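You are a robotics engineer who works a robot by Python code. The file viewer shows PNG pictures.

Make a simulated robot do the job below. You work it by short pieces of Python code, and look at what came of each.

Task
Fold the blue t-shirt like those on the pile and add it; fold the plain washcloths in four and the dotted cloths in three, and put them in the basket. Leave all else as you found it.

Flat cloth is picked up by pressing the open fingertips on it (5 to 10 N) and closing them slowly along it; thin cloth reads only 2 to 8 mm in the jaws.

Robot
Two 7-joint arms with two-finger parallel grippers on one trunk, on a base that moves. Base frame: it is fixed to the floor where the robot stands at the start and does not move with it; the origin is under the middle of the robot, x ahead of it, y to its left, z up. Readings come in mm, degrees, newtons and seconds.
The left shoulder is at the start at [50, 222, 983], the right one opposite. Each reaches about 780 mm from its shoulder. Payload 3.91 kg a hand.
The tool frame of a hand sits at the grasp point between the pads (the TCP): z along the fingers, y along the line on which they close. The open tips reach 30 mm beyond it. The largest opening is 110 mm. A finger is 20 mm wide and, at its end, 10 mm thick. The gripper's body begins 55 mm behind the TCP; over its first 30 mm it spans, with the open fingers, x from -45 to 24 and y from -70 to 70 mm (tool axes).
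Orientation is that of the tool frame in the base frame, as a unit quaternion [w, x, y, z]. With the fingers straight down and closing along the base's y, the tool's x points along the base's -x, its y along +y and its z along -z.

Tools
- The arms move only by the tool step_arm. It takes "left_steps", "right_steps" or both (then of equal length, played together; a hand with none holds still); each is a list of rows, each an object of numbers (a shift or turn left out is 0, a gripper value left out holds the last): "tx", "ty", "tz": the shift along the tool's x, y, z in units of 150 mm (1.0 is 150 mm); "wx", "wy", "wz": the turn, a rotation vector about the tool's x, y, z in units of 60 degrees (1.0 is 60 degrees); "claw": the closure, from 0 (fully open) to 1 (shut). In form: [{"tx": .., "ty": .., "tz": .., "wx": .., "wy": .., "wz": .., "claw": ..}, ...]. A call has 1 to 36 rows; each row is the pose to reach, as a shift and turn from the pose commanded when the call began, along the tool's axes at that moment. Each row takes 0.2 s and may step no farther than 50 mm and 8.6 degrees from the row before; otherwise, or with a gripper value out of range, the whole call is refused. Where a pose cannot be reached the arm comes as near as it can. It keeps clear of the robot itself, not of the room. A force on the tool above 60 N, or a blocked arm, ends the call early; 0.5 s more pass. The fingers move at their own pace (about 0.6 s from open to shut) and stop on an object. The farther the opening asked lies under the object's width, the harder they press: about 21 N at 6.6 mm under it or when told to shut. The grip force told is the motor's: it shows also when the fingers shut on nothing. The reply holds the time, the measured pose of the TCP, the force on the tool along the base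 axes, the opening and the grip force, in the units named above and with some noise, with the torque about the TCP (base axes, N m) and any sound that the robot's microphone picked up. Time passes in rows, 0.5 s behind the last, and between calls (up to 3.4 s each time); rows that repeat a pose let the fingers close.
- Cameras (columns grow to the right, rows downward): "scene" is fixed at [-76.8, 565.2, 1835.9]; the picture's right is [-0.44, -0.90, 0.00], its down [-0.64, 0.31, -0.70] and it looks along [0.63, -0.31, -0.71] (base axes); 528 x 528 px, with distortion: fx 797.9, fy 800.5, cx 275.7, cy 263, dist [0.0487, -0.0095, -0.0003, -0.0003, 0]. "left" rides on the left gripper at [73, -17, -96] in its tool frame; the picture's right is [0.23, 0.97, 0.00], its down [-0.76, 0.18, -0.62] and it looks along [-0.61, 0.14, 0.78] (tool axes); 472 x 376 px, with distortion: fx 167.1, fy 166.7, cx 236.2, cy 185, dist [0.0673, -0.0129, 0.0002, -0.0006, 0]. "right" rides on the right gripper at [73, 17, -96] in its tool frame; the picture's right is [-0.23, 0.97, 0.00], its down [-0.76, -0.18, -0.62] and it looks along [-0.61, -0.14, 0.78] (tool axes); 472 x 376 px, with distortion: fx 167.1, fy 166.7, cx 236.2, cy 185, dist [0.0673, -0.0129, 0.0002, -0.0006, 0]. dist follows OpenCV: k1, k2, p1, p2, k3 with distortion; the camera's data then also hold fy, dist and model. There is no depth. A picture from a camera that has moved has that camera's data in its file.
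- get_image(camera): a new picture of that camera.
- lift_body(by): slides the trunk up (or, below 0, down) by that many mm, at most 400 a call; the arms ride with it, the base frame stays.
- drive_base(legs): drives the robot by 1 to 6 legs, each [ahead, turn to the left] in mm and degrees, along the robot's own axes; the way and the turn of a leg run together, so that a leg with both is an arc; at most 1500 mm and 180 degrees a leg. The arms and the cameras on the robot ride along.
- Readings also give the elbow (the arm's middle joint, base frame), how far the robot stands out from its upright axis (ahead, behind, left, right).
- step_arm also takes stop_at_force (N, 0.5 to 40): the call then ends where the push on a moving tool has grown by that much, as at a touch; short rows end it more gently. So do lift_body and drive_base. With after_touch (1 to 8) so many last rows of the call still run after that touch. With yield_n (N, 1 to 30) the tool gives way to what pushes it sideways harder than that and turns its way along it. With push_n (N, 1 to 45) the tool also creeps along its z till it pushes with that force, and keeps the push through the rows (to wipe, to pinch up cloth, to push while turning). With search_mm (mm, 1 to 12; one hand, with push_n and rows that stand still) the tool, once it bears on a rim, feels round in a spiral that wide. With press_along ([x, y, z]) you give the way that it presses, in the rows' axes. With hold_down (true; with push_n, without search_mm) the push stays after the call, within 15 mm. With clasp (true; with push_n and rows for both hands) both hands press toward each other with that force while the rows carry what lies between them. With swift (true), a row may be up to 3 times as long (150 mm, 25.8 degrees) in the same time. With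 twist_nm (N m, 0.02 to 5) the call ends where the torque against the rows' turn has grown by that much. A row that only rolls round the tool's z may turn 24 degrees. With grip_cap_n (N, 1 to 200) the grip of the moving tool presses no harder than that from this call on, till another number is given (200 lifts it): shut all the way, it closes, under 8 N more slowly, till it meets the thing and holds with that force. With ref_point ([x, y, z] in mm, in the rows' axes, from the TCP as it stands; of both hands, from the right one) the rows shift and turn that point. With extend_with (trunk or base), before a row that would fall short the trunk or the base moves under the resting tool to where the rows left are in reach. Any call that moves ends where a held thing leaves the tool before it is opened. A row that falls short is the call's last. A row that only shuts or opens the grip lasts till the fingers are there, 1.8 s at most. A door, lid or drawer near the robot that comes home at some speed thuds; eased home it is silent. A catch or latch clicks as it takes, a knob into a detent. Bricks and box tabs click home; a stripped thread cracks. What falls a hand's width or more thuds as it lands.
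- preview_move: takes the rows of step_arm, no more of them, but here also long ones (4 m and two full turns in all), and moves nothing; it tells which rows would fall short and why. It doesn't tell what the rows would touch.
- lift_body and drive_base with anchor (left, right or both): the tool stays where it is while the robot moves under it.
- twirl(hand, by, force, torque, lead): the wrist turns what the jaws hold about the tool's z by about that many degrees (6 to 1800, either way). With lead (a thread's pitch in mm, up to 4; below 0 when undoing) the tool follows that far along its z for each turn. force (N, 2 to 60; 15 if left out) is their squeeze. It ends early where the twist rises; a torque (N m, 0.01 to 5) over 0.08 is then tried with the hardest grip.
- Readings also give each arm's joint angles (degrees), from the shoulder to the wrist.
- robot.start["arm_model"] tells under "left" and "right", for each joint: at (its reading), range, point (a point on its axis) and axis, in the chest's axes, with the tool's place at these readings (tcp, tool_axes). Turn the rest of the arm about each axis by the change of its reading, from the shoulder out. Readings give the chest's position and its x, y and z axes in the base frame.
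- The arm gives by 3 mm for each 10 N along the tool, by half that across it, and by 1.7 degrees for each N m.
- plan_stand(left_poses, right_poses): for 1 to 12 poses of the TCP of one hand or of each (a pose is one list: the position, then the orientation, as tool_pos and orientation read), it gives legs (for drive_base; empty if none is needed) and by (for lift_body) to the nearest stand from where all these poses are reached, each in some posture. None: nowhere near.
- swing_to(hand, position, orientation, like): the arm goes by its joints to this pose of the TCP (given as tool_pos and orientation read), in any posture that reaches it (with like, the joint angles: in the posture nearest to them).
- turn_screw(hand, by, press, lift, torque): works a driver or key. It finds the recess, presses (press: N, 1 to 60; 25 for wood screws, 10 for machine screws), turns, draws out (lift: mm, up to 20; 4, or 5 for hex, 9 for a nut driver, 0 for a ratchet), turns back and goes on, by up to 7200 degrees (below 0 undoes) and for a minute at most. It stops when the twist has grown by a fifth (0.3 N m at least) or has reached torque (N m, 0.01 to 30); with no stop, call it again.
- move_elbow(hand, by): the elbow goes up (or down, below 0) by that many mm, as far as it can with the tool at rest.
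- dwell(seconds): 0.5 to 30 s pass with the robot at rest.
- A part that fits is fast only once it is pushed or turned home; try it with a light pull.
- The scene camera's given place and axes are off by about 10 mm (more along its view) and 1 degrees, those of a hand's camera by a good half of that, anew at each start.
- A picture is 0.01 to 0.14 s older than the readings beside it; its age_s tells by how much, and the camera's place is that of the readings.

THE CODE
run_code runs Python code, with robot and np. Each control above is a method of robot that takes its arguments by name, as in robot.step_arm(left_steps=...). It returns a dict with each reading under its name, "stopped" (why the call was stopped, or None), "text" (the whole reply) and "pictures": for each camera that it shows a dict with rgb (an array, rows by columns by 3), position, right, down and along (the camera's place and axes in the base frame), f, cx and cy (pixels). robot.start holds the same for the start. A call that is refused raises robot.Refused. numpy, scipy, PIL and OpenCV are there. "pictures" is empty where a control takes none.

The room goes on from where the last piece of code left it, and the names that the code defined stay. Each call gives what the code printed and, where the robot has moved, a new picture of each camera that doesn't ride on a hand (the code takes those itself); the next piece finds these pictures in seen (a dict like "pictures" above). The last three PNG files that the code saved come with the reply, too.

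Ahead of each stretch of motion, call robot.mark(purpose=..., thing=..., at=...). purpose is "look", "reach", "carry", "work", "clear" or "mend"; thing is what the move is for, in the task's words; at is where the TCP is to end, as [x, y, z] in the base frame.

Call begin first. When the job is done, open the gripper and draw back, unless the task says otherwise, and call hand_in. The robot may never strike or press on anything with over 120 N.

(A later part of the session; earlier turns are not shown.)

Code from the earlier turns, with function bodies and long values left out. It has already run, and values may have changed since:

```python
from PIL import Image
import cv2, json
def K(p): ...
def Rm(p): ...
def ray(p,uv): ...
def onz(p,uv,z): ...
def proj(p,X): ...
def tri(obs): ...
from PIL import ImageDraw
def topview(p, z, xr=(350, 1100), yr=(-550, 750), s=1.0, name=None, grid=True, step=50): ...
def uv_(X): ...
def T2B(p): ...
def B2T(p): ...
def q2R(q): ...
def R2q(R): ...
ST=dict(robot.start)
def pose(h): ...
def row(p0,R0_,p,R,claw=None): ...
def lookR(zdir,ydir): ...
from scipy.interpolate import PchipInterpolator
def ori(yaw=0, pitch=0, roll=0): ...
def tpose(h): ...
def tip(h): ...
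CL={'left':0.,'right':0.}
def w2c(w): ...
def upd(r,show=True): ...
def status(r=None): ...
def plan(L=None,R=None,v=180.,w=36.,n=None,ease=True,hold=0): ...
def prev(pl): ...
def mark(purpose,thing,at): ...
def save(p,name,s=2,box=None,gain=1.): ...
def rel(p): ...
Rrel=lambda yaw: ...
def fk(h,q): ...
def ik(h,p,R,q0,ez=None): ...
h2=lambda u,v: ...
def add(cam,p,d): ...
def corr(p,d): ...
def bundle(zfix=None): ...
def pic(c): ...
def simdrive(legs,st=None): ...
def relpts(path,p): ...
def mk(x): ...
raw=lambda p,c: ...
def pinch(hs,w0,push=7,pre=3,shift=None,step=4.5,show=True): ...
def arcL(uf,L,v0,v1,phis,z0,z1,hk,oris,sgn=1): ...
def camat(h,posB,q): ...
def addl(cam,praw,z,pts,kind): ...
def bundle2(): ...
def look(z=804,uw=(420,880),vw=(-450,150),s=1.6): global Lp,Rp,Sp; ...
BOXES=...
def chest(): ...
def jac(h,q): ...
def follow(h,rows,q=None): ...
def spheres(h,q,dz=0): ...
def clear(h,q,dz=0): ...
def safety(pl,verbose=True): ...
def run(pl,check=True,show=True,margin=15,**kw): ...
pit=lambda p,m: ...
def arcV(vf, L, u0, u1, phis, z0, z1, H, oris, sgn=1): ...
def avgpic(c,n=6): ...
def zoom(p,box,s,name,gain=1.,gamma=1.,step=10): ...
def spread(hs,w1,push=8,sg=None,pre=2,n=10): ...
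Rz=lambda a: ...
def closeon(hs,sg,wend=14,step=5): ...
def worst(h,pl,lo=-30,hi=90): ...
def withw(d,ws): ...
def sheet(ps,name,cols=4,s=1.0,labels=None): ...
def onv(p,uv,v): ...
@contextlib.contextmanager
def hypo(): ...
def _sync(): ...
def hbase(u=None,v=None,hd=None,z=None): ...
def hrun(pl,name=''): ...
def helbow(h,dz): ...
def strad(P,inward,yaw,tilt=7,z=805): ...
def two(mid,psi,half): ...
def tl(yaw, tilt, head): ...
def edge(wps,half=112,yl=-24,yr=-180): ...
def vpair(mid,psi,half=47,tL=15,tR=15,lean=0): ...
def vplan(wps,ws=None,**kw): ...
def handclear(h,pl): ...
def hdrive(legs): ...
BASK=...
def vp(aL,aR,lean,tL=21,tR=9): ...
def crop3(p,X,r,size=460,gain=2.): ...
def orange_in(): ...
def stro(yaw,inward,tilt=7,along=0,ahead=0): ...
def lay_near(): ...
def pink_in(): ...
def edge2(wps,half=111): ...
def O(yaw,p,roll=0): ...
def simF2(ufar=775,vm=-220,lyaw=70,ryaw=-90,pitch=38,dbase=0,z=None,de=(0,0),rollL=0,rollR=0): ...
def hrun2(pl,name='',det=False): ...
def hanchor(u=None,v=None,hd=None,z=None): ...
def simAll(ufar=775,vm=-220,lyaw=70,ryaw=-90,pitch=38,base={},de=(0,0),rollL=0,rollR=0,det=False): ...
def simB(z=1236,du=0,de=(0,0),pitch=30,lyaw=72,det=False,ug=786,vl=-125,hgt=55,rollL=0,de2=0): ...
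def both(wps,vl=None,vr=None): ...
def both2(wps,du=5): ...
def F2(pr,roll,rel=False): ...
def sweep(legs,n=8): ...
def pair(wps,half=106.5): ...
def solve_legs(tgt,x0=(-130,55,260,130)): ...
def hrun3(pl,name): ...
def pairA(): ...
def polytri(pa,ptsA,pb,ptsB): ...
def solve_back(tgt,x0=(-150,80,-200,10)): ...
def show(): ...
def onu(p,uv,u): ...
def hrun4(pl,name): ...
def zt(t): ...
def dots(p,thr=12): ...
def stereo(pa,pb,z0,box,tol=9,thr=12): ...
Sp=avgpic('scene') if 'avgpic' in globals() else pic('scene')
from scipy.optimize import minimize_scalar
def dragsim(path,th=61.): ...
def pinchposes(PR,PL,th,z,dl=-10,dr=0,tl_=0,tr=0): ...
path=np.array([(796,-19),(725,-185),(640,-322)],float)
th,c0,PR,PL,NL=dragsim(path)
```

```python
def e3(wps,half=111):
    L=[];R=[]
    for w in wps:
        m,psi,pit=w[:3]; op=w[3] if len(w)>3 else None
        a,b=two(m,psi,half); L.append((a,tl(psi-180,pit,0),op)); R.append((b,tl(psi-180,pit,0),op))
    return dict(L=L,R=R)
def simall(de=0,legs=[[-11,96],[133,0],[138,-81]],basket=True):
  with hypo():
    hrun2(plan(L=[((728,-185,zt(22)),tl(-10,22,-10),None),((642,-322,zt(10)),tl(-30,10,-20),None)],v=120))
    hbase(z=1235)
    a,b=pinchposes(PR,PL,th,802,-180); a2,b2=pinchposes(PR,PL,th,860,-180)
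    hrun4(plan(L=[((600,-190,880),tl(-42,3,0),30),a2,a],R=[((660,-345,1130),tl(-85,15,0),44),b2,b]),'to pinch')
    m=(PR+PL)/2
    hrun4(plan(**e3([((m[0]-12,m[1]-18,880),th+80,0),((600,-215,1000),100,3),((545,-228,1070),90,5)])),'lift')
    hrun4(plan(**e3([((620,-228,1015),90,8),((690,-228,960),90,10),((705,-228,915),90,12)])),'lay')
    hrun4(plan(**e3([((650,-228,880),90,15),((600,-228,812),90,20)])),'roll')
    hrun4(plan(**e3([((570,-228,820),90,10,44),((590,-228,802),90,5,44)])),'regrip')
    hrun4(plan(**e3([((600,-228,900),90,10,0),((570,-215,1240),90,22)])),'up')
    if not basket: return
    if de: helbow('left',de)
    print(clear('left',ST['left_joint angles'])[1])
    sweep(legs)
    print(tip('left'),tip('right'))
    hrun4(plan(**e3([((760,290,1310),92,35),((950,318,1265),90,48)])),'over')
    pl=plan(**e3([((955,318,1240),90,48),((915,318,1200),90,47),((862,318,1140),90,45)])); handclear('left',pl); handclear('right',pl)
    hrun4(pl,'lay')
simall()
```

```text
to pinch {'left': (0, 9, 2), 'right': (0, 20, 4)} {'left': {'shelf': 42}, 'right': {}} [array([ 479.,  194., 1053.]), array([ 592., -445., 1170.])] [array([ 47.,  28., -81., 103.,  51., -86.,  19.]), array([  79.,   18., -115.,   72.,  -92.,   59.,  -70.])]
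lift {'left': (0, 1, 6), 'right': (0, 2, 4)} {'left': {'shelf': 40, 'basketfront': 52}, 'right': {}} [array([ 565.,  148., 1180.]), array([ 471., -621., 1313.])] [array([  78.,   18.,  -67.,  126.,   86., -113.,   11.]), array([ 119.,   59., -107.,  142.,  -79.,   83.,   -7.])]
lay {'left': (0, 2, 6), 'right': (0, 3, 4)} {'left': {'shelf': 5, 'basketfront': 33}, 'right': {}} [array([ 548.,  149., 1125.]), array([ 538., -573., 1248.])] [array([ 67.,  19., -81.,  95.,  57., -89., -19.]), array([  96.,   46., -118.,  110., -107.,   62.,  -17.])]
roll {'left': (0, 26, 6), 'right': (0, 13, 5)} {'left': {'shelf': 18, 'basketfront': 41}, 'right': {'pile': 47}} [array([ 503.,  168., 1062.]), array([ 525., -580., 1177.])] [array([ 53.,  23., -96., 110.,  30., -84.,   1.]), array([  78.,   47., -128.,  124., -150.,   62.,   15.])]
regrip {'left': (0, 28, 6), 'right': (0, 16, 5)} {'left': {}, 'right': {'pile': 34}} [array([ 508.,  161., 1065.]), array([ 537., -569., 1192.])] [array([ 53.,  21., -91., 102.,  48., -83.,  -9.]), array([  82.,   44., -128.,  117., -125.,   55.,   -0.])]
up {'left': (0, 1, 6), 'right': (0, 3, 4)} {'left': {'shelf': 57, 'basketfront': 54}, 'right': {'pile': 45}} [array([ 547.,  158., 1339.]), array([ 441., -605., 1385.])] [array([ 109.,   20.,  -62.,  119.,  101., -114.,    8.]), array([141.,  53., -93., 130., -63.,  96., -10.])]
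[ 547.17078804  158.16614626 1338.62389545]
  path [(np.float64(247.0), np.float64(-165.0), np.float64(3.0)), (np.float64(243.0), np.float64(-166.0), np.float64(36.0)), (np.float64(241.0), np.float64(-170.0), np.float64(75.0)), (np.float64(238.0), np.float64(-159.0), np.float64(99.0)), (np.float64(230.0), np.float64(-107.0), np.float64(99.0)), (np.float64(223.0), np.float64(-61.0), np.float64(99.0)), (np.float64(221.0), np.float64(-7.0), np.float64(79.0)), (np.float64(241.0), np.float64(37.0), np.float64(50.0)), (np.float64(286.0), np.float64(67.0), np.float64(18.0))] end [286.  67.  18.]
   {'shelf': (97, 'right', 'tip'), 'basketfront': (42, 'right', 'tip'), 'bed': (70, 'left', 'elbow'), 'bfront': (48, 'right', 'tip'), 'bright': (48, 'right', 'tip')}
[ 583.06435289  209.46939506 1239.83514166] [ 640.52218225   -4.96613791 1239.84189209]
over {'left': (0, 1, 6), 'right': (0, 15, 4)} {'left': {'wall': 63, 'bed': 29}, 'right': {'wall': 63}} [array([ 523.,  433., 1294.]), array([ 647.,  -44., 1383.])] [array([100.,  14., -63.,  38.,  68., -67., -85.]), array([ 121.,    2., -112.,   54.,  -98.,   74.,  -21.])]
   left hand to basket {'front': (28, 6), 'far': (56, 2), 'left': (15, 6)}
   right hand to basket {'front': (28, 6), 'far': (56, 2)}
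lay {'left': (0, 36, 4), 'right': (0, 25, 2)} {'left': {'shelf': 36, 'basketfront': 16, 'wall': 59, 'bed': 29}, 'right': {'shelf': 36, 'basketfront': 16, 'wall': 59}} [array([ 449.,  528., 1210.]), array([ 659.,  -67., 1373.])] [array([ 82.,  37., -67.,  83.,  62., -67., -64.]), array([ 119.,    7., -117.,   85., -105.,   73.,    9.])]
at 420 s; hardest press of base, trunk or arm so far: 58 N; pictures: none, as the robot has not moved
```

```python
def e3(wps,half=111):
    """(mid,psi,pitch[,opening[,left roll]])"""
    L=[];R=[]
    for w in wps:
        m,psi,pit=w[:3]; op=w[3] if len(w)>3 else None; ro=w[4] if len(w)>4 else 0
        a,b=two(m,psi,half); L.append((a,O(psi-180,pit,-ro),op)); R.append((b,O(psi-180,pit),op))
    return dict(L=L,R=R)
def sim2(de,ro,bu=0):
  print('---',de,ro,bu)
  with hypo():
    hrun2(plan(L=[((728,-185,zt(22)),tl(-10,22,-10),None),((642,-322,zt(10)),tl(-30,10,-20),None)],v=120))
    hbase(z=1235,u=248+bu)
    a,b=pinchposes(PR,PL,th,802,-180); a2,b2=pinchposes(PR,PL,th,860,-180)
    hrun2(plan(L=[((600,-190,880),tl(-42,3,0),30),a2,a],R=[((660,-345,1130),tl(-85,15,0),44),b2,b]))
    if de: helbow('left',de)
    m=(PR+PL)/2
    hrun4(plan(**e3([((m[0]-12,m[1]-18,880),th+80,4,None,ro*.3),((620,-215,1000),100,14,None,ro*.8),((590,-228,1065),90,20,None,ro)])),'lift')
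    hrun4(plan(**e3([((660,-228,1015),90,26,None,ro),((725,-228,960),90,32,None,ro*.6),((745,-228,915),90,34,None,ro*.3)])),'lay')
    hrun4(plan(**e3([((690,-228,880),90,30),((640,-228,812),90,24)])),'roll')
    hrun4(plan(**e3([((610,-228,820),90,12,44),((630,-228,802),90,5,44)])),'regrip')
    hrun4(plan(**e3([((635,-228,900),90,14,0,ro*.3),((600,-220,1100),90,20,None,ro),((570,-215,1240),90,22,None,ro)])),'up')
sim2(0,0);sim2(0,12);sim2(60,0);sim2(-50,15)
```

```text
--- 0 0 0
lift {'left': (0, 1, 6), 'right': (18, 7, 4)} {'left': {'shelf': 52, 'basketfront': 53}, 'right': {}} [array([ 565.,  151., 1175.]), array([ 486., -610., 1317.])] [array([  77.,   19.,  -71.,  128.,   68., -113.,    7.]), array([ 118.,   55., -109.,  137.,  -90.,   81.,   -7.])]
lay {'left': (0, 3, 6), 'right': (0, 6, 4)} {'left': {'shelf': 26, 'basketfront': 55}, 'right': {}} [array([ 542.,  160., 1118.]), array([ 536., -578., 1235.])] [array([ 66.,  21., -88., 101.,  33., -81.,  -9.]), array([  93.,   47., -122.,  116., -141.,   59.,    4.])]
roll {'left': (0, 31, 6), 'right': (0, 12, 5)} {'left': {'shelf': 41, 'basketfront': 63, 'table': 65}, 'right': {'table': 65, 'pile': 26}} [array([ 510.,  164., 1066.]), array([ 533., -574., 1180.])] [array([ 54.,  22., -96., 105.,  28., -80.,  -1.]), array([  79.,   45., -127.,  119., -152.,   60.,   15.])]
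regrip {'left': (0, 31, 6), 'right': (0, 15, 5)} {'left': {}, 'right': {'pile': 28}} [array([ 519.,  152., 1073.]), array([ 550., -557., 1200.])] [array([ 56.,  19., -90.,  95.,  52., -81., -15.]), array([  84.,   41., -128.,  109., -117.,   52.,   -7.])]
up {'left': (0, 1, 6), 'right': (0, 2, 4)} {'left': {'shelf': 57, 'basketfront': 52}, 'right': {'pile': 37}} [array([ 547.,  159., 1341.]), array([ 437., -605., 1389.])] [array([ 110.,   20.,  -62.,  119.,  102., -113.,    8.]), array([143.,  53., -95., 131., -63.,  95., -10.])]
--- 0 12 0
lift {'left': (0, 10, 4), 'right': (18, 7, 4)} {'left': {'shelf': 43}, 'right': {}} [array([ 543.,  194., 1163.]), array([ 486., -610., 1317.])] [array([  73.,   27.,  -67.,  134.,   67., -102.,    6.]), array([ 118.,   55., -109.,  137.,  -90.,   81.,   -7.])]
lay {'left': (0, 11, 4), 'right': (0, 6, 4)} {'left': {'shelf': 26, 'basketfront': 57}, 'right': {}} [array([ 534.,  169., 1108.]), array([ 536., -578., 1235.])] [array([ 63.,  23., -85., 102.,  32., -79., -10.]), array([  93.,   47., -122.,  116., -141.,   59.,    4.])]
roll {'left': (0, 30, 6), 'right': (0, 12, 5)} {'left': {'shelf': 40, 'basketfront': 65, 'table': 65}, 'right': {'table': 65, 'pile': 26}} [array([ 504.,  164., 1060.]), array([ 533., -574., 1180.])] [array([ 52.,  22., -94., 105.,  27., -81.,  -3.]), array([  79.,   45., -127.,  119., -152.,   60.,   15.])]
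regrip {'left': (0, 30, 6), 'right': (0, 15, 5)} {'left': {}, 'right': {'pile': 28}} [array([ 515.,  152., 1066.]), array([ 550., -557., 1200.])] [array([ 54.,  19., -88.,  95.,  50., -82., -16.]), array([  84.,   41., -128.,  109., -117.,   52.,   -7.])]
up {'left': (0, 1, 6), 'right': (0, 2, 4)} {'left': {'shelf': 60, 'basketfront': 62}, 'right': {'pile': 37}} [array([ 557.,  174., 1288.]), array([ 437., -605., 1389.])] [array([  98.,   23.,  -50.,  124.,   97., -114.,   10.]), array([143.,  53., -95., 131., -63.,  95., -10.])]
--- 60 0 0
lift {'left': (0, 15, 4), 'right': (18, 7, 4)} {'left': {'shelf': 52, 'basketfront': 63}, 'right': {}} [array([ 564.,  167., 1261.]), array([ 486., -610., 1317.])] [array([ 95.,  22., -86., 128.,  78., -96.,  12.]), array([ 118.,   55., -109.,  137.,  -90.,   81.,   -7.])]
lay {'left': (0, 16, 4), 'right': (0, 6, 4)} {'left': {'shelf': 26, 'basketfront': 48}, 'right': {}} [array([ 564.,  154., 1178.]), array([ 536., -578., 1235.])] [array([  80.,   19., -104.,  101.,   41.,  -73.,    2.]), array([  93.,   47., -122.,  116., -141.,   59.,    4.])]
roll {'left': (0, 35, 3), 'right': (0, 12, 5)} {'left': {'shelf': 35, 'basketfront': 53, 'table': 65}, 'right': {'table': 65, 'pile': 26}} [array([ 546.,  151., 1120.]), array([ 533., -574., 1180.])] [array([  68.,   19., -111.,  105.,   35.,  -73.,   11.]), array([  79.,   45., -127.,  119., -152.,   60.,   15.])]
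regrip {'left': (0, 36, 3), 'right': (0, 15, 5)} {'left': {'shelf': 52, 'basketfront': 67}, 'right': {'pile': 28}} [array([ 551.,  145., 1126.]), array([ 550., -557., 1200.])] [array([  69.,   18., -106.,   95.,   62.,  -70.,   -7.]), array([  84.,   41., -128.,  109., -117.,   52.,   -7.])]
up {'left': (0, 7, 6), 'right': (0, 2, 4)} {'left': {'shelf': 47, 'basketfront': 56}, 'right': {'pile': 37}} [array([ 533.,  169., 1362.]), array([ 437., -605., 1389.])] [array([ 115.,   23.,  -68.,  119.,  104., -108.,    7.]), array([143.,  53., -95., 131., -63.,  95., -10.])]
--- -50 15 0
lift {'left': (0, 1, 6), 'right': (18, 7, 4)} {'left': {'shelf': 40}, 'right': {}} [array([ 524.,  166., 1089.]), array([ 486., -610., 1317.])] [array([  56.,   21.,  -52.,  135.,   58., -114.,   -2.]), array([ 118.,   55., -109.,  137.,  -90.,   81.,   -7.])]
lay {'left': (0, 3, 6), 'right': (0, 6, 4)} {'left': {'shelf': 27, 'basketfront': 57}, 'right': {}} [array([ 505.,  159., 1058.]), array([ 536., -578., 1235.])] [array([ 50.,  21., -70., 103.,  24., -84., -20.]), array([  93.,   47., -122.,  116., -141.,   59.,    4.])]
roll {'left': (0, 25, 6), 'right': (0, 12, 5)} {'left': {'shelf': 48, 'table': 65}, 'right': {'table': 65, 'pile': 26}} [array([ 464.,  159., 1017.]), array([ 533., -574., 1180.])] [array([ 39.,  21., -79., 105.,  19., -86., -14.]), array([  79.,   45., -127.,  119., -152.,   60.,   15.])]
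regrip {'left': (0, 23, 6), 'right': (0, 15, 5)} {'left': {}, 'right': {'pile': 28}} [array([ 480.,  141., 1023.]), array([ 550., -557., 1200.])] [array([ 42.,  17., -73.,  95.,  40., -90., -24.]), array([  84.,   41., -128.,  109., -117.,   52.,   -7.])]
up {'left': (0, 1, 6), 'right': (0, 2, 4)} {'left': {'shelf': 59, 'basketfront': 60}, 'right': {'pile': 37}} [array([ 558.,  177., 1275.]), array([ 437., -605., 1389.])] [array([  95.,   23.,  -47.,  125.,   96., -113.,   11.]), array([143.,  53., -95., 131., -63.,  95., -10.])]
at 420 s; hardest press of base, trunk or arm so far: 58 N; pictures: none, as the robot has not moved
```

```python
pl=plan(L=[((728,-185,zt(22)+.5),tl(-12,22,-10),None),((644,-318,zt(10)+.5),tl(-24,10,-20),None)],v=120)
ok=prev(pl)
# distance between the two arms at the end
qL=follow('left',pl['left_steps'])[-1]
SL=spheres('left',qL)[0]; SR=spheres('right',ST['right_joint angles'])[0]+[('tip',tip('right'),30)]
print(min((round(np.linalg.norm(a[1]-b[1])-a[2]-b[2]),a[0],b[0]) for a in SL for b in SR))
print(worst('left',pl))
```

```text
rows 16 | every row is in reach
(76, 'wrist', 'tip')
[42, 42, 39, 39, 40, 39, 38, 38, 36, 34, 34, 33, 36, 39, 43, 45]
at 420 s; hardest press of base, trunk or arm so far: 58 N; pictures: scene
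```

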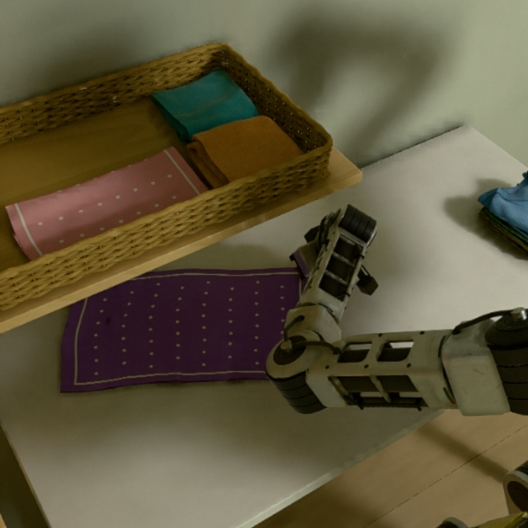

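```python
mark('work','purple dotted cloth',(640,-317,833))
pl['left_steps']=[dict(tx=0,claw=CL['left'])]+pl['left_steps']
pa=tpose('left')[1].inv().apply([0,0,-1]).tolist()
r=run(pl,push_n=8,press_along=pa)
look(803,(430,1000),(-420,200),1.5)
topview(Sp,803,(430,1000),(-420,260),1.6,name='scene.png')
```

```text
left end elbow [ 521.  -30. 1006.] q [ 54. -16. -78.  68.  42. -90.  51.] ['shelf:wrist 54 (row 2)', 'table:hand 61 (row 1)', 'pile:hand 28 (row 17)']
left tip [ 642.1 -318.5  802.6] z [ 0.16 -0.06 -0.98] y [0.41 0.91 0.01] F [2.7, 3.6, 6.8] w 8.6 g 0.0 elb [515. -32. 999.] q [52.5, -16.4, -76.0, 68.3, 39.0, -90.7, 49.8]
right tip [ 623.2 -340.7 1170.1] z [ 0.38  0.01 -0.93] y [ 0.91 -0.16  0.37] F [0.6, 1.0, 0.5] w 43.6 g 0.0 elb [ 451. -608. 1300.] q [136.1, 54.6, -95.1, 123.0, -70.6, 95.0, -9.5]
t 424.0 base [ 248. -165.] 2.9 chest [ 247. -164. 1165.]
{"left joints allow a turn about the tool's z of": [230.0, -60.0], 'hardest press of base, trunk or arm so far': '58 N'}
at 424 s; hardest press of base, trunk or arm so far: 58 N; pictures: scene, hands.png, tops.png, scene.png
```

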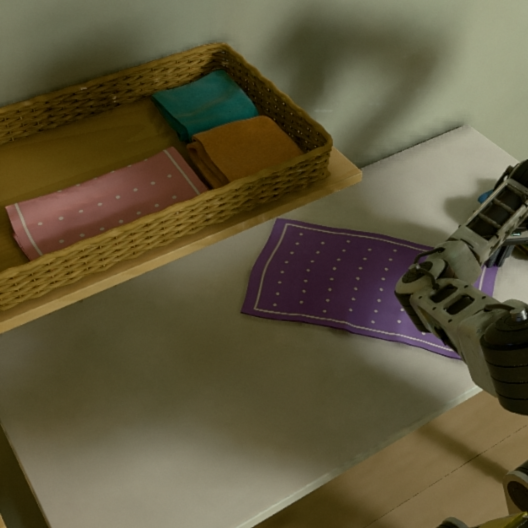

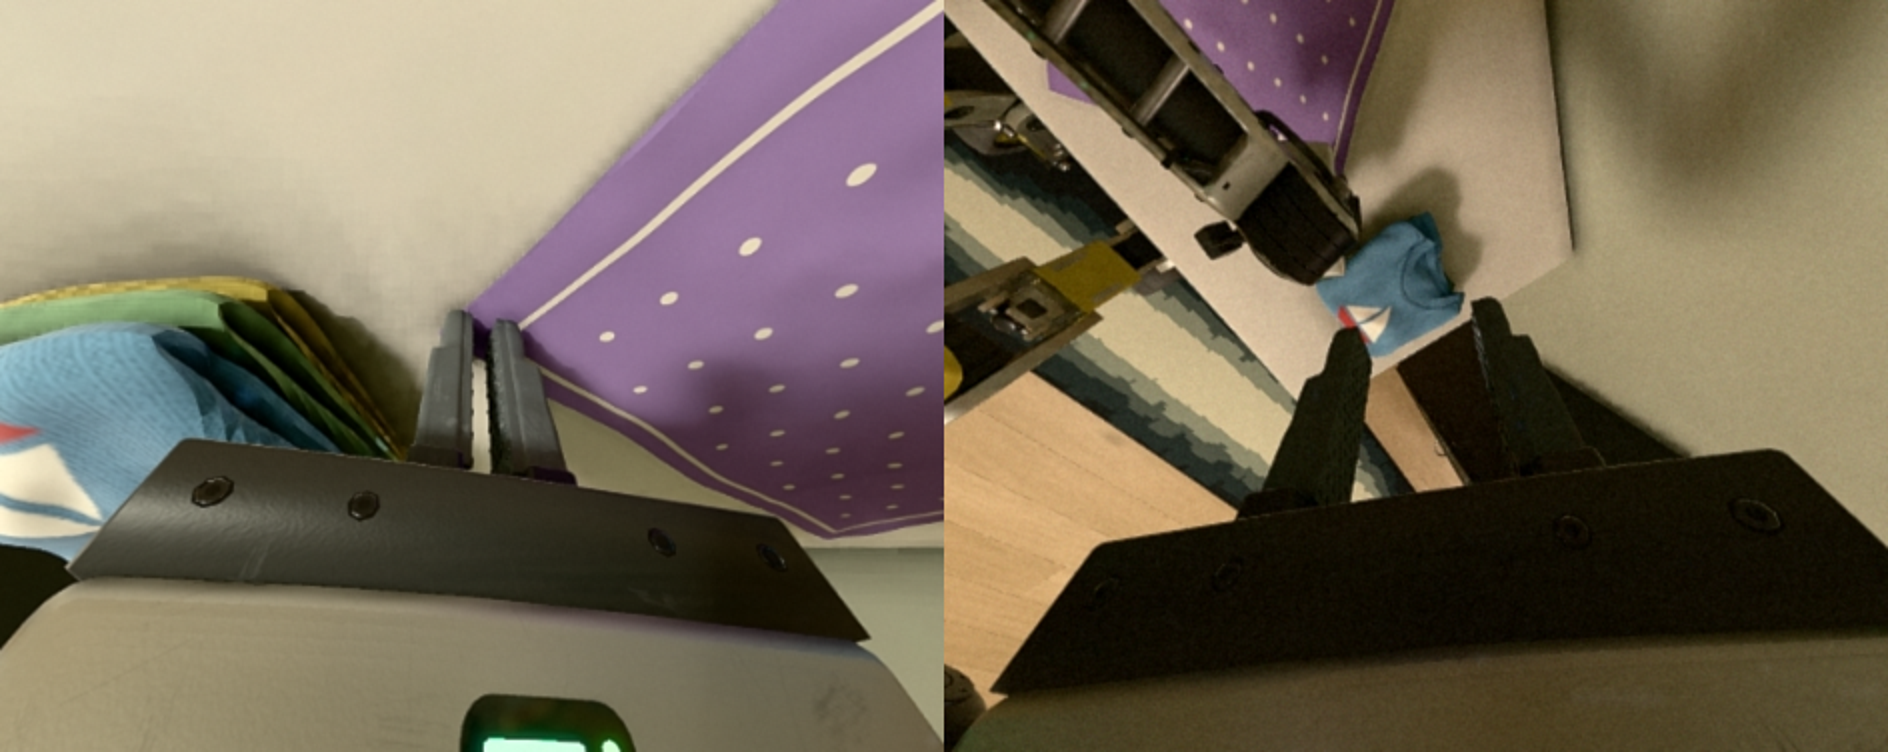

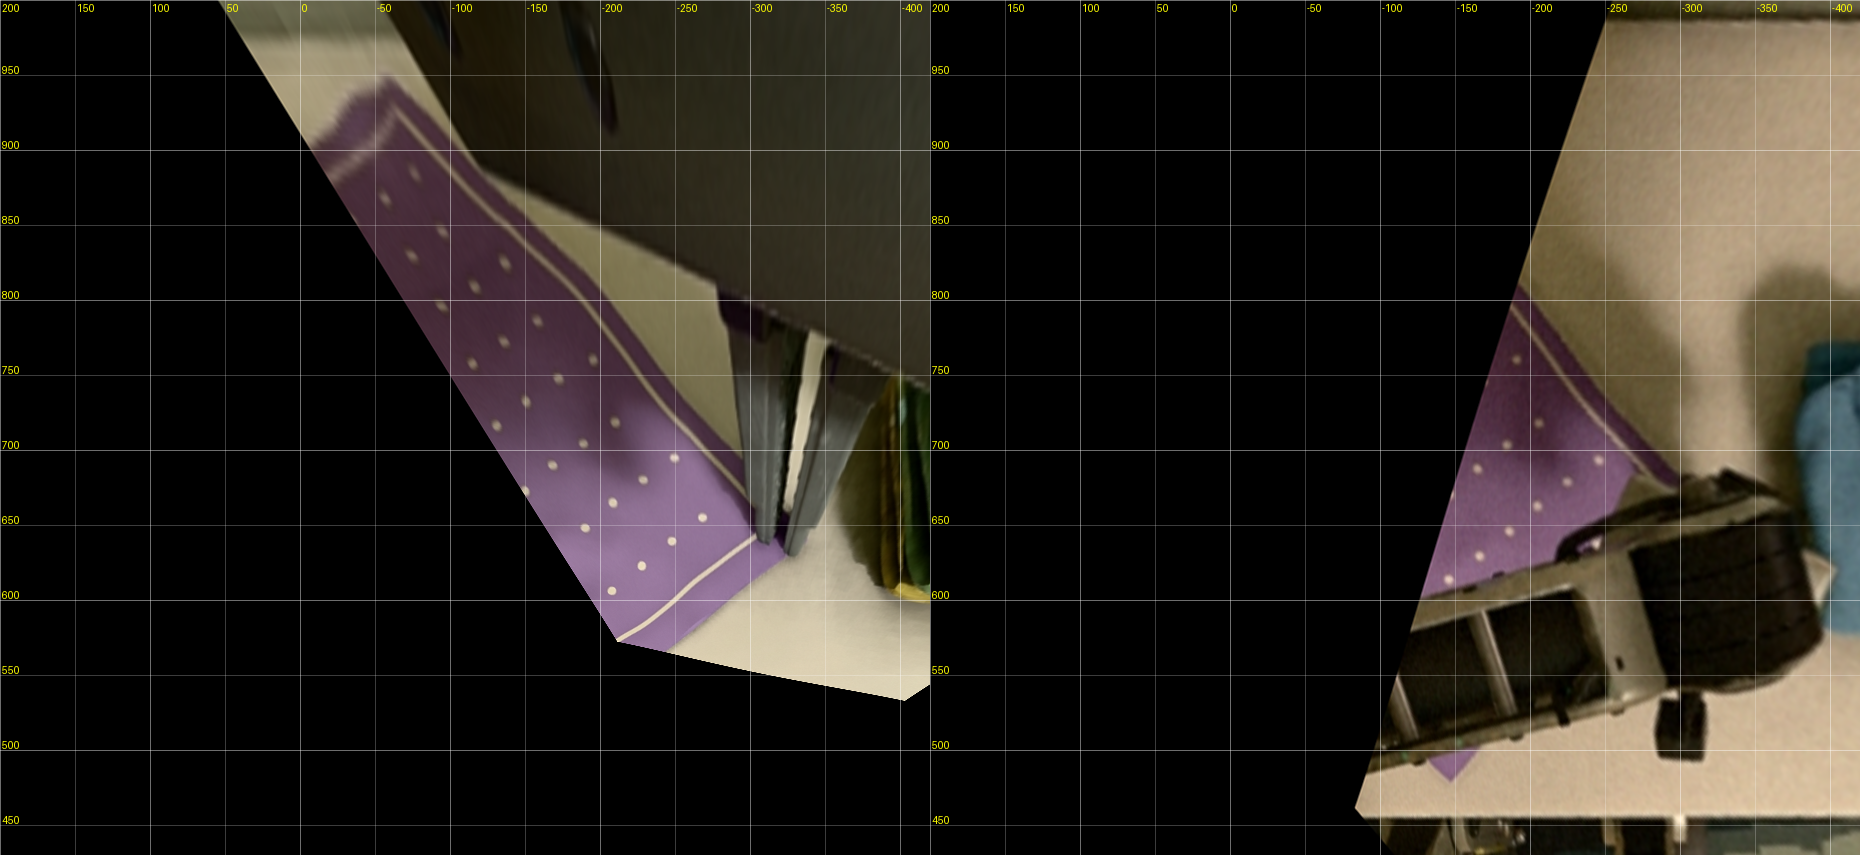

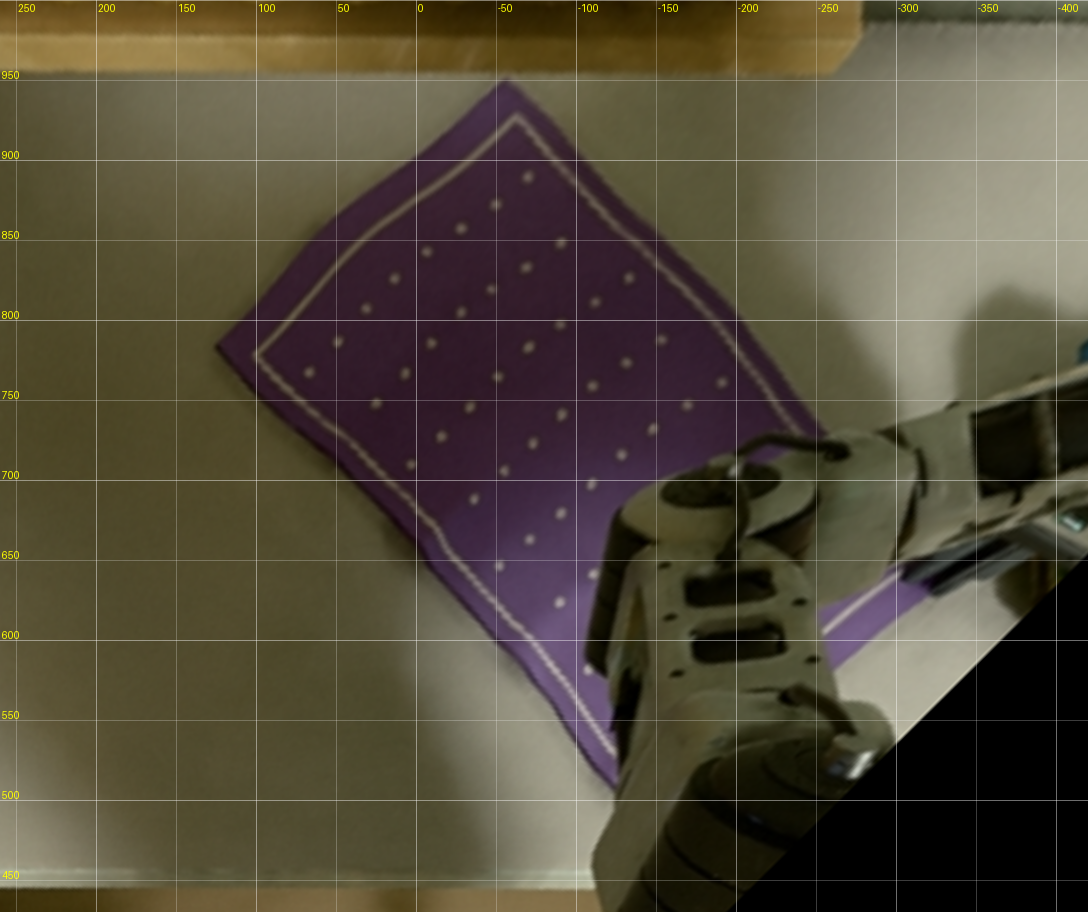

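```python
th=41.5; e=np.array([np.cos(np.radians(th)),np.sin(np.radians(th))]); n=np.array([-e[1],e[0]])
PR=np.array([641,-335])+137*e+15*n; PL=np.array([480,-145])+137*e-15*n; print(PR,PL,np.linalg.norm(PR-PL))
mark('reach','purple dotted cloth',(*PL,832))
upd(robot.lift_body(by=70))
a2,b2=pinchposes(PR,PL,th,850,-180)
pl=plan(L=[((600,-170,872),tl(-42,3,0),32),a2],R=[((690,-320,1090),tl(-80,14,0),44),b2])
prev(pl); print(worst('left',pl)); safety(pl)
QL=follow('left',pl['left_steps']);QR=follow('right',pl['right_steps'])
print([min(round(np.linalg.norm(a[1]-b[1])-a[2]-b[2]) for a in spheres('left',ql)[0] for b in spheres('right',qr)[0]) for ql,qr in zip(QL,QR)])
```

```text
[ 733.66763302 -232.98671758] [592.54623447 -65.45538921] 219.0479288129457
left tip [ 641.5 -318.3  868.8] z [ 0.16 -0.06 -0.99] y [0.41 0.91 0.01] F [1.3, 0.9, 0.4] w 8.7 g 0.1 elb [ 515.  -32. 1069.] q [52.2, -16.4, -76.4, 67.9, 39.1, -90.2, 49.8]
right tip [ 623.5 -341.1 1239.1] z [ 0.38  0.01 -0.93] y [ 0.92 -0.16  0.37] F [0.0, 1.3, -2.0] w 43.6 g 0.0 elb [ 451. -608. 1370.] q [135.9, 54.8, -95.2, 123.3, -70.8, 94.8, -9.3]
t 425.4 base [ 248. -165.] 2.9 chest [ 247. -165. 1236.]
{'hardest press of base, trunk or arm so far': '58 N'}
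rows 13 | every row is in reach
[47, 41, 39, 40, 43, 46, 52, 54, 54, 52, 46, 43, 43]
  left end elbow [ 482.  201. 1061.] q [ 48.  30. -75. 110.  54. -94.  22.] ['shelf:wrist 43 (row 13)']
  right end elbow [ 596. -452. 1199.] q [  84.   20. -114.   78.  -90.   63.  -69.] []
[163, 140, 125, 119, 98, 83, 75, 73, 75, 79, 85, 82, 81]
at 425 s; hardest press of base, trunk or arm so far: 58 N; pictures: scene
```

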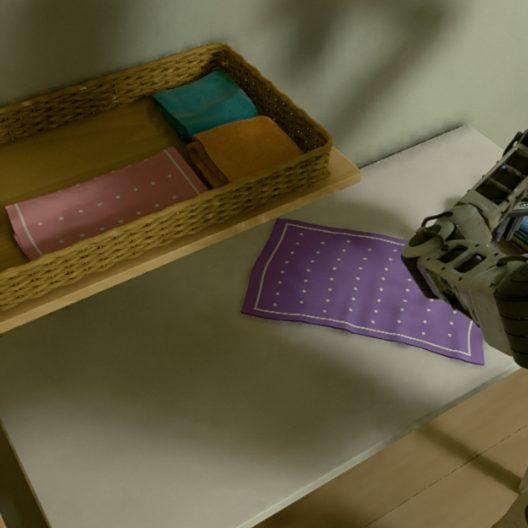

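```python
r=run(pl)
look(803,(430,900),(-380,80),2.0)
```

```text
left end elbow [ 482.  201. 1061.] q [ 48.  30. -75. 110.  54. -94.  22.] ['shelf:wrist 43 (row 13)']
  right end elbow [ 596. -452. 1199.] q [  84.   20. -114.   78.  -90.   63.  -69.] []
left tip [592.4 -64.8 850.8] z [ 0.  0. -1.] y [0.75 0.67 0.  ] F [0.8, 1.9, 3.1] w 43.5 g 0.1 elb [ 482.  201. 1061.] q [47.9, 29.8, -74.8, 109.7, 53.7, -94.4, 22.3]
right tip [ 734.1 -232.4  850. ] z [-0. -0. -1.] y [ 0.75  0.66 -0.  ] F [-1.0, 1.8, 0.4] w 43.6 g 0.1 elb [ 596. -451. 1197.] q [83.7, 19.4, -113.4, 77.4, -90.5, 64.1, -69.4]
t 428.4 base [ 248. -165.] 2.9 chest [ 247. -165. 1236.]
{"left joints allow a turn about the tool's z of": [210.0, -170.0], "right joints allow a turn about the tool's z of": [240.0, -100.0], 'hardest press of base, trunk or arm so far': '58 N'}
at 428 s; hardest press of base, trunk or arm so far: 58 N; pictures: scene, hands.png, tops.png
```

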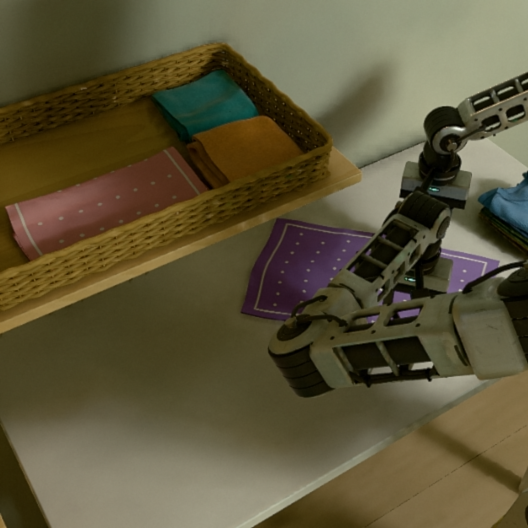

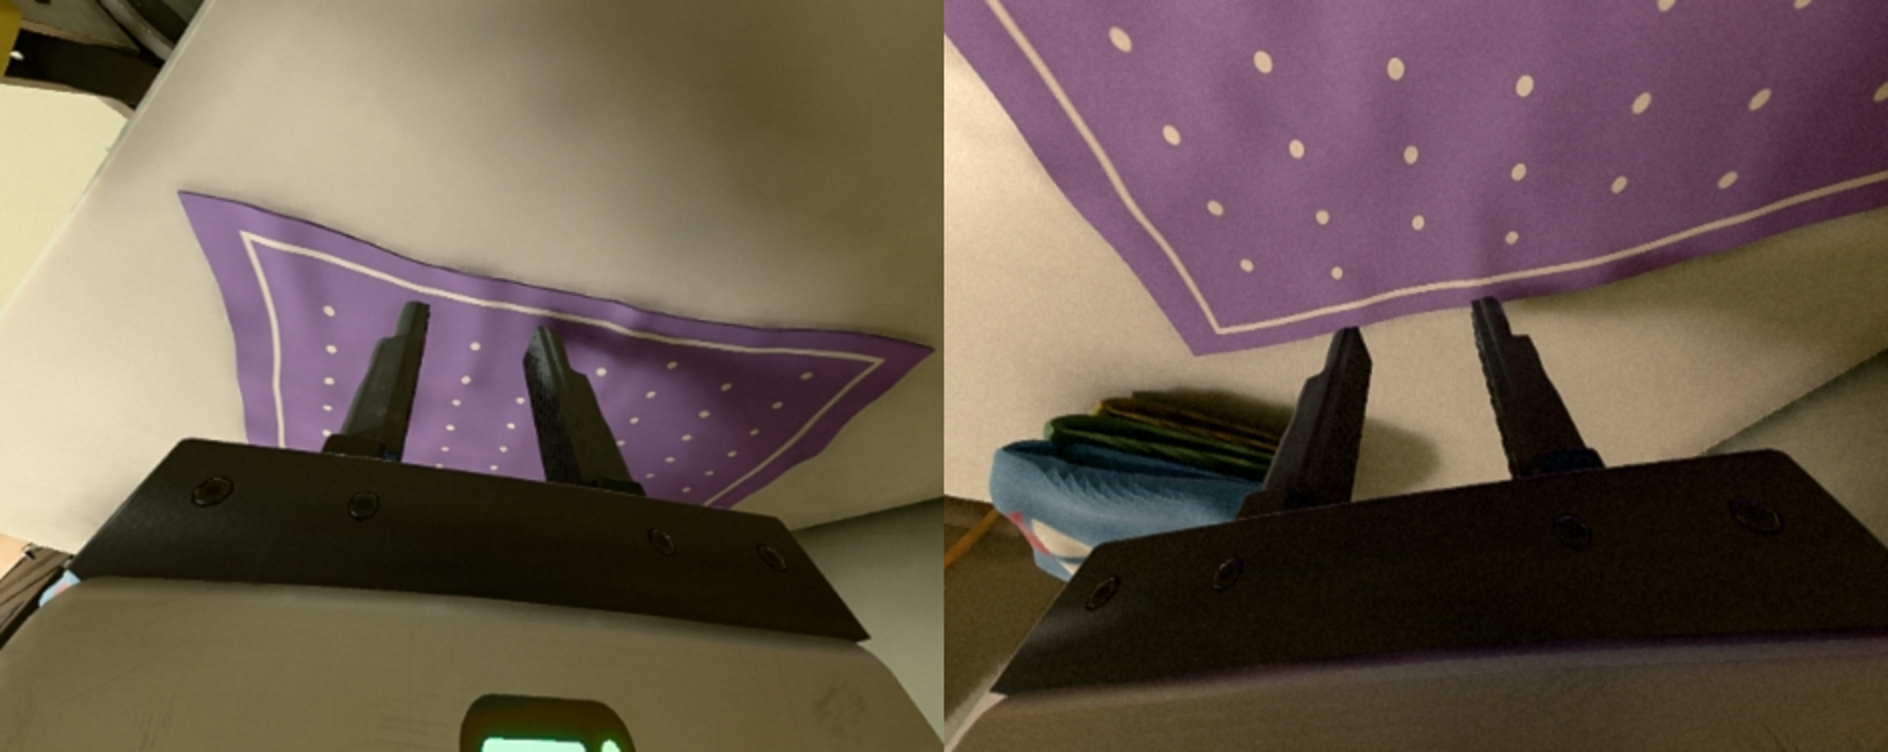

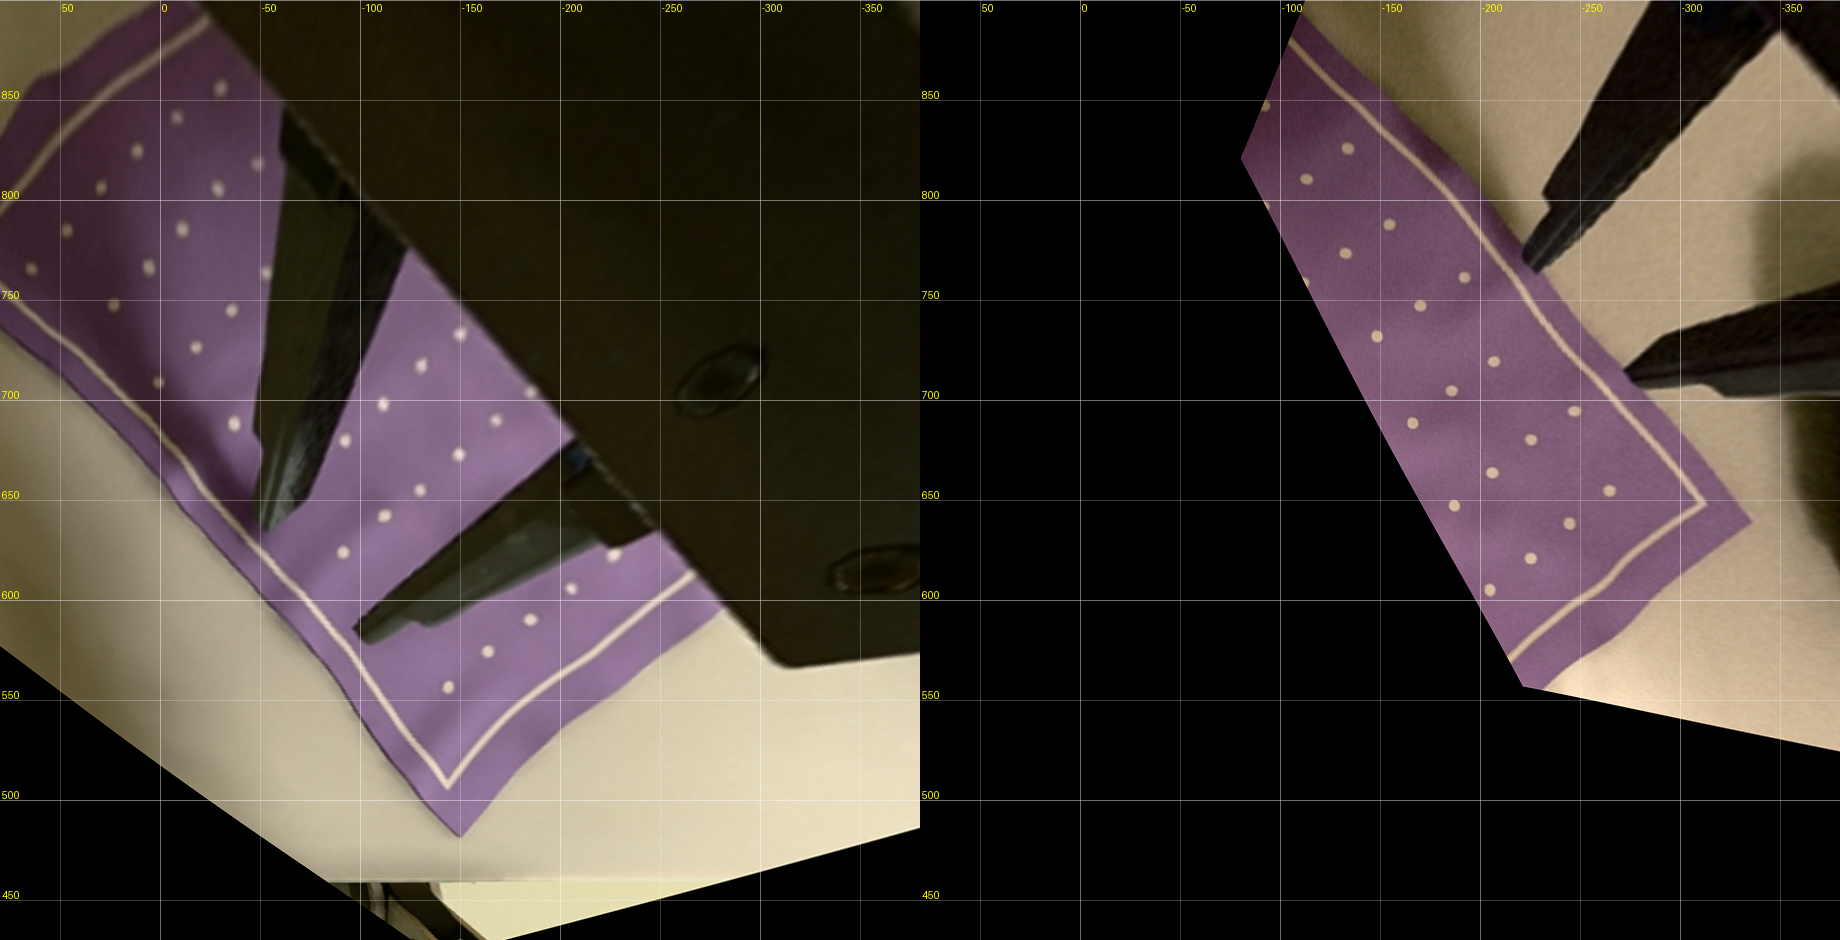

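```python
Lp,Rp=avgpic('left'),avgpic('right')
def rview(p,o,th,ar,br,z=803,s=4,step=20):
    e=np.array([np.cos(np.radians(th)),np.sin(np.radians(th))]); n=np.array([-e[1],e[0]])
    W=int((ar[1]-ar[0])*s);H=int((br[1]-br[0])*s)
    A,B=np.meshgrid(ar[0]+(np.arange(W)+.5)/s,br[1]-(np.arange(H)+.5)/s)
    XY=np.array(o)+A.ravel()[:,None]*e+B.ravel()[:,None]*n
    uv=proj(p,np.c_[XY,np.full(len(XY),z)]).astype(np.float32)
    im=Image.fromarray(cv2.remap(np.ascontiguousarray(p['rgb']),uv[:,0].reshape(H,W),uv[:,1].reshape(H,W),cv2.INTER_CUBIC))
    d=ImageDraw.Draw(im,'RGBA')
    for a in range(int(np.ceil(ar[0]/step))*step,int(ar[1])+1,step):
        x=(a-ar[0])*s; d.line([(x,0),(x,H)],fill=(255,255,255,50)); d.text((x+2,2),str(a),fill=(255,255,0,255))
    for b in range(int(np.ceil(br[0]/step))*step,int(br[1])+1,step):
        y=(br[1]-b)*s; d.line([(0,y),(W,y)],fill=(255,255,255,50)); d.text((2,y-11),str(b),fill=(255,255,0,255))
    return im
o=(640,-335)
a=np.vstack([np.array(rview(Lp,o,41.5,(-20,440),(170,280))),np.array(rview(Rp,o,41.5,(-20,440),(-25,110)))]); Image.fromarray(a).save('tops.png')
for h in('left','right'): d=tip(h)[:2]-o; print(h,d@e,d@n)
```

```text
left 143.35066456759344 233.88913055217765
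right 138.46664100570268 14.523574002643304
at 428 s; hardest press of base, trunk or arm so far: 58 N; pictures: tops.png
```

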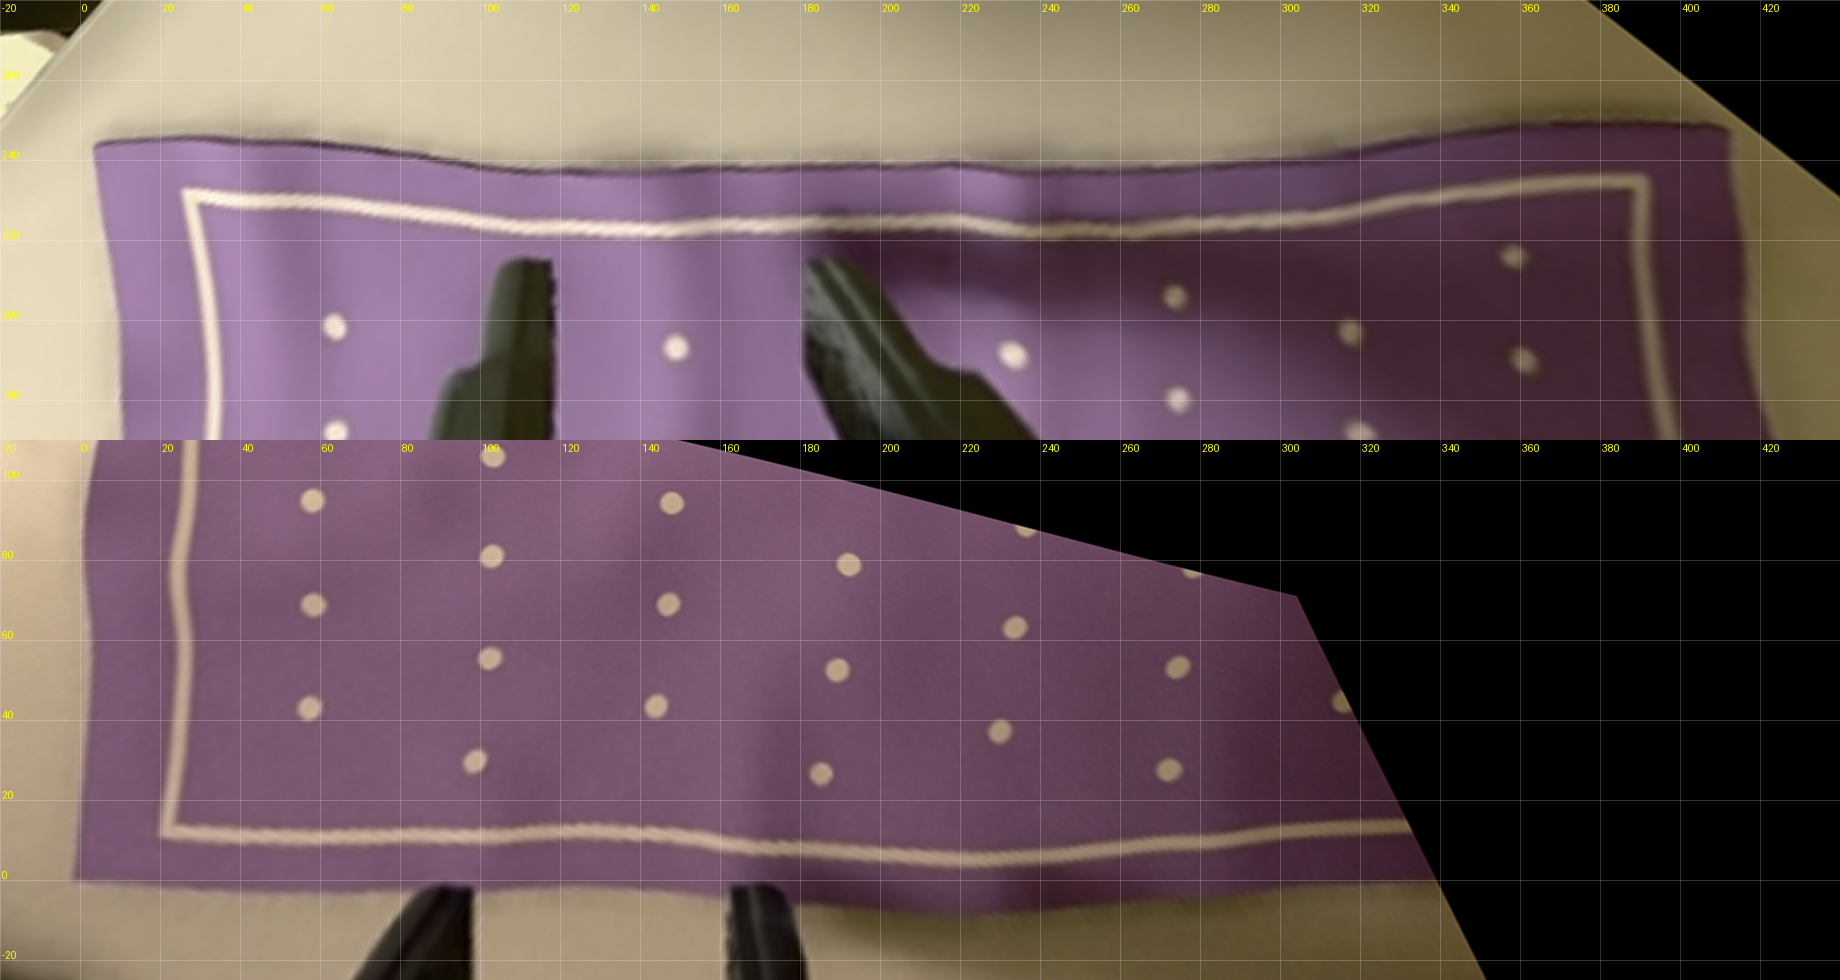

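```python
PL=np.array(o)+139.5*e+223*n; PR=np.array(o)+134.5*e+12*n; print(PL,PR,np.linalg.norm(PL-PR))
a,b=pinchposes(PR,PL,41.0,802.5,-180)
mark('reach','purple dotted cloth',(*PL,832))
r=run(plan(L=[a],R=[b],v=90))
r=pinch(['left','right'],44,push=7.5,pre=2)
look(803,(430,900),(-380,80),2.0)
```

```text
[596.7150523  -75.54737754] [ 732.78310387 -236.89013487] 211.05923339195573
  left end elbow [ 477.  186. 1045.] q [ 45.  27. -78. 102.  49. -88.  19.] ['shelf:wrist 46 (row 1)']
  right end elbow [ 593. -443. 1169.] q [  78.   18. -115.   72.  -93.   60.  -71.] []
left tip [597.  -75.5 803.3] z [-0.  0. -1.] y [0.76 0.65 0.  ] F [0.3, 0.6, 0.3] w 43.5 g 0.1 elb [ 476.  186. 1045.] q [44.9, 26.6, -77.7, 101.7, 49.3, -88.5, 19.0]
right tip [ 732.9 -237.3  803.4] z [ 0.  0. -1.] y [0.75 0.66 0.  ] F [1.3, 2.0, 1.5] w 43.6 g 0.0 elb [ 592. -445. 1169.] q [78.3, 18.0, -114.7, 72.4, -93.1, 59.5, -70.4]
t 430.2 base [ 248. -165.] 2.9 chest [ 247. -165. 1236.]
{"left joints allow a turn about the tool's z of": [210.0, -190.0], "right joints allow a turn about the tool's z of": [240.0, -100.0], 'hardest press of base, trunk or arm so far': '58 N'}
left tip [597.4 -76.3 801.3] z [-0. -0. -1.] y [ 0.76  0.65 -0.  ] F [0.2, 1.9, 7.4] w 2.4 g 20.7 elb [ 476.  185. 1043.] q [44.6, 26.6, -77.5, 101.2, 49.2, -88.0, 18.6]
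right tip [ 733.5 -235.7  801.7] z [ 0.01  0.01 -1.  ] y [0.76 0.65 0.01] F [0.9, 2.0, 7.3] w 4.7 g 2.4 elb [ 592. -444. 1167.] q [77.9, 17.8, -114.6, 72.0, -93.3, 59.1, -70.2]
t 439.2 base [ 248. -165.] 2.9 chest [ 246. -164. 1236.]
{"left joints allow a turn about the tool's z of": [210.0, -190.0], "right joints allow a turn about the tool's z of": [240.0, -100.0], 'hardest press of base, trunk or arm so far': '58 N'}
at 439 s; hardest press of base, trunk or arm so far: 58 N; pictures: scene, hands.png, tops.png
```

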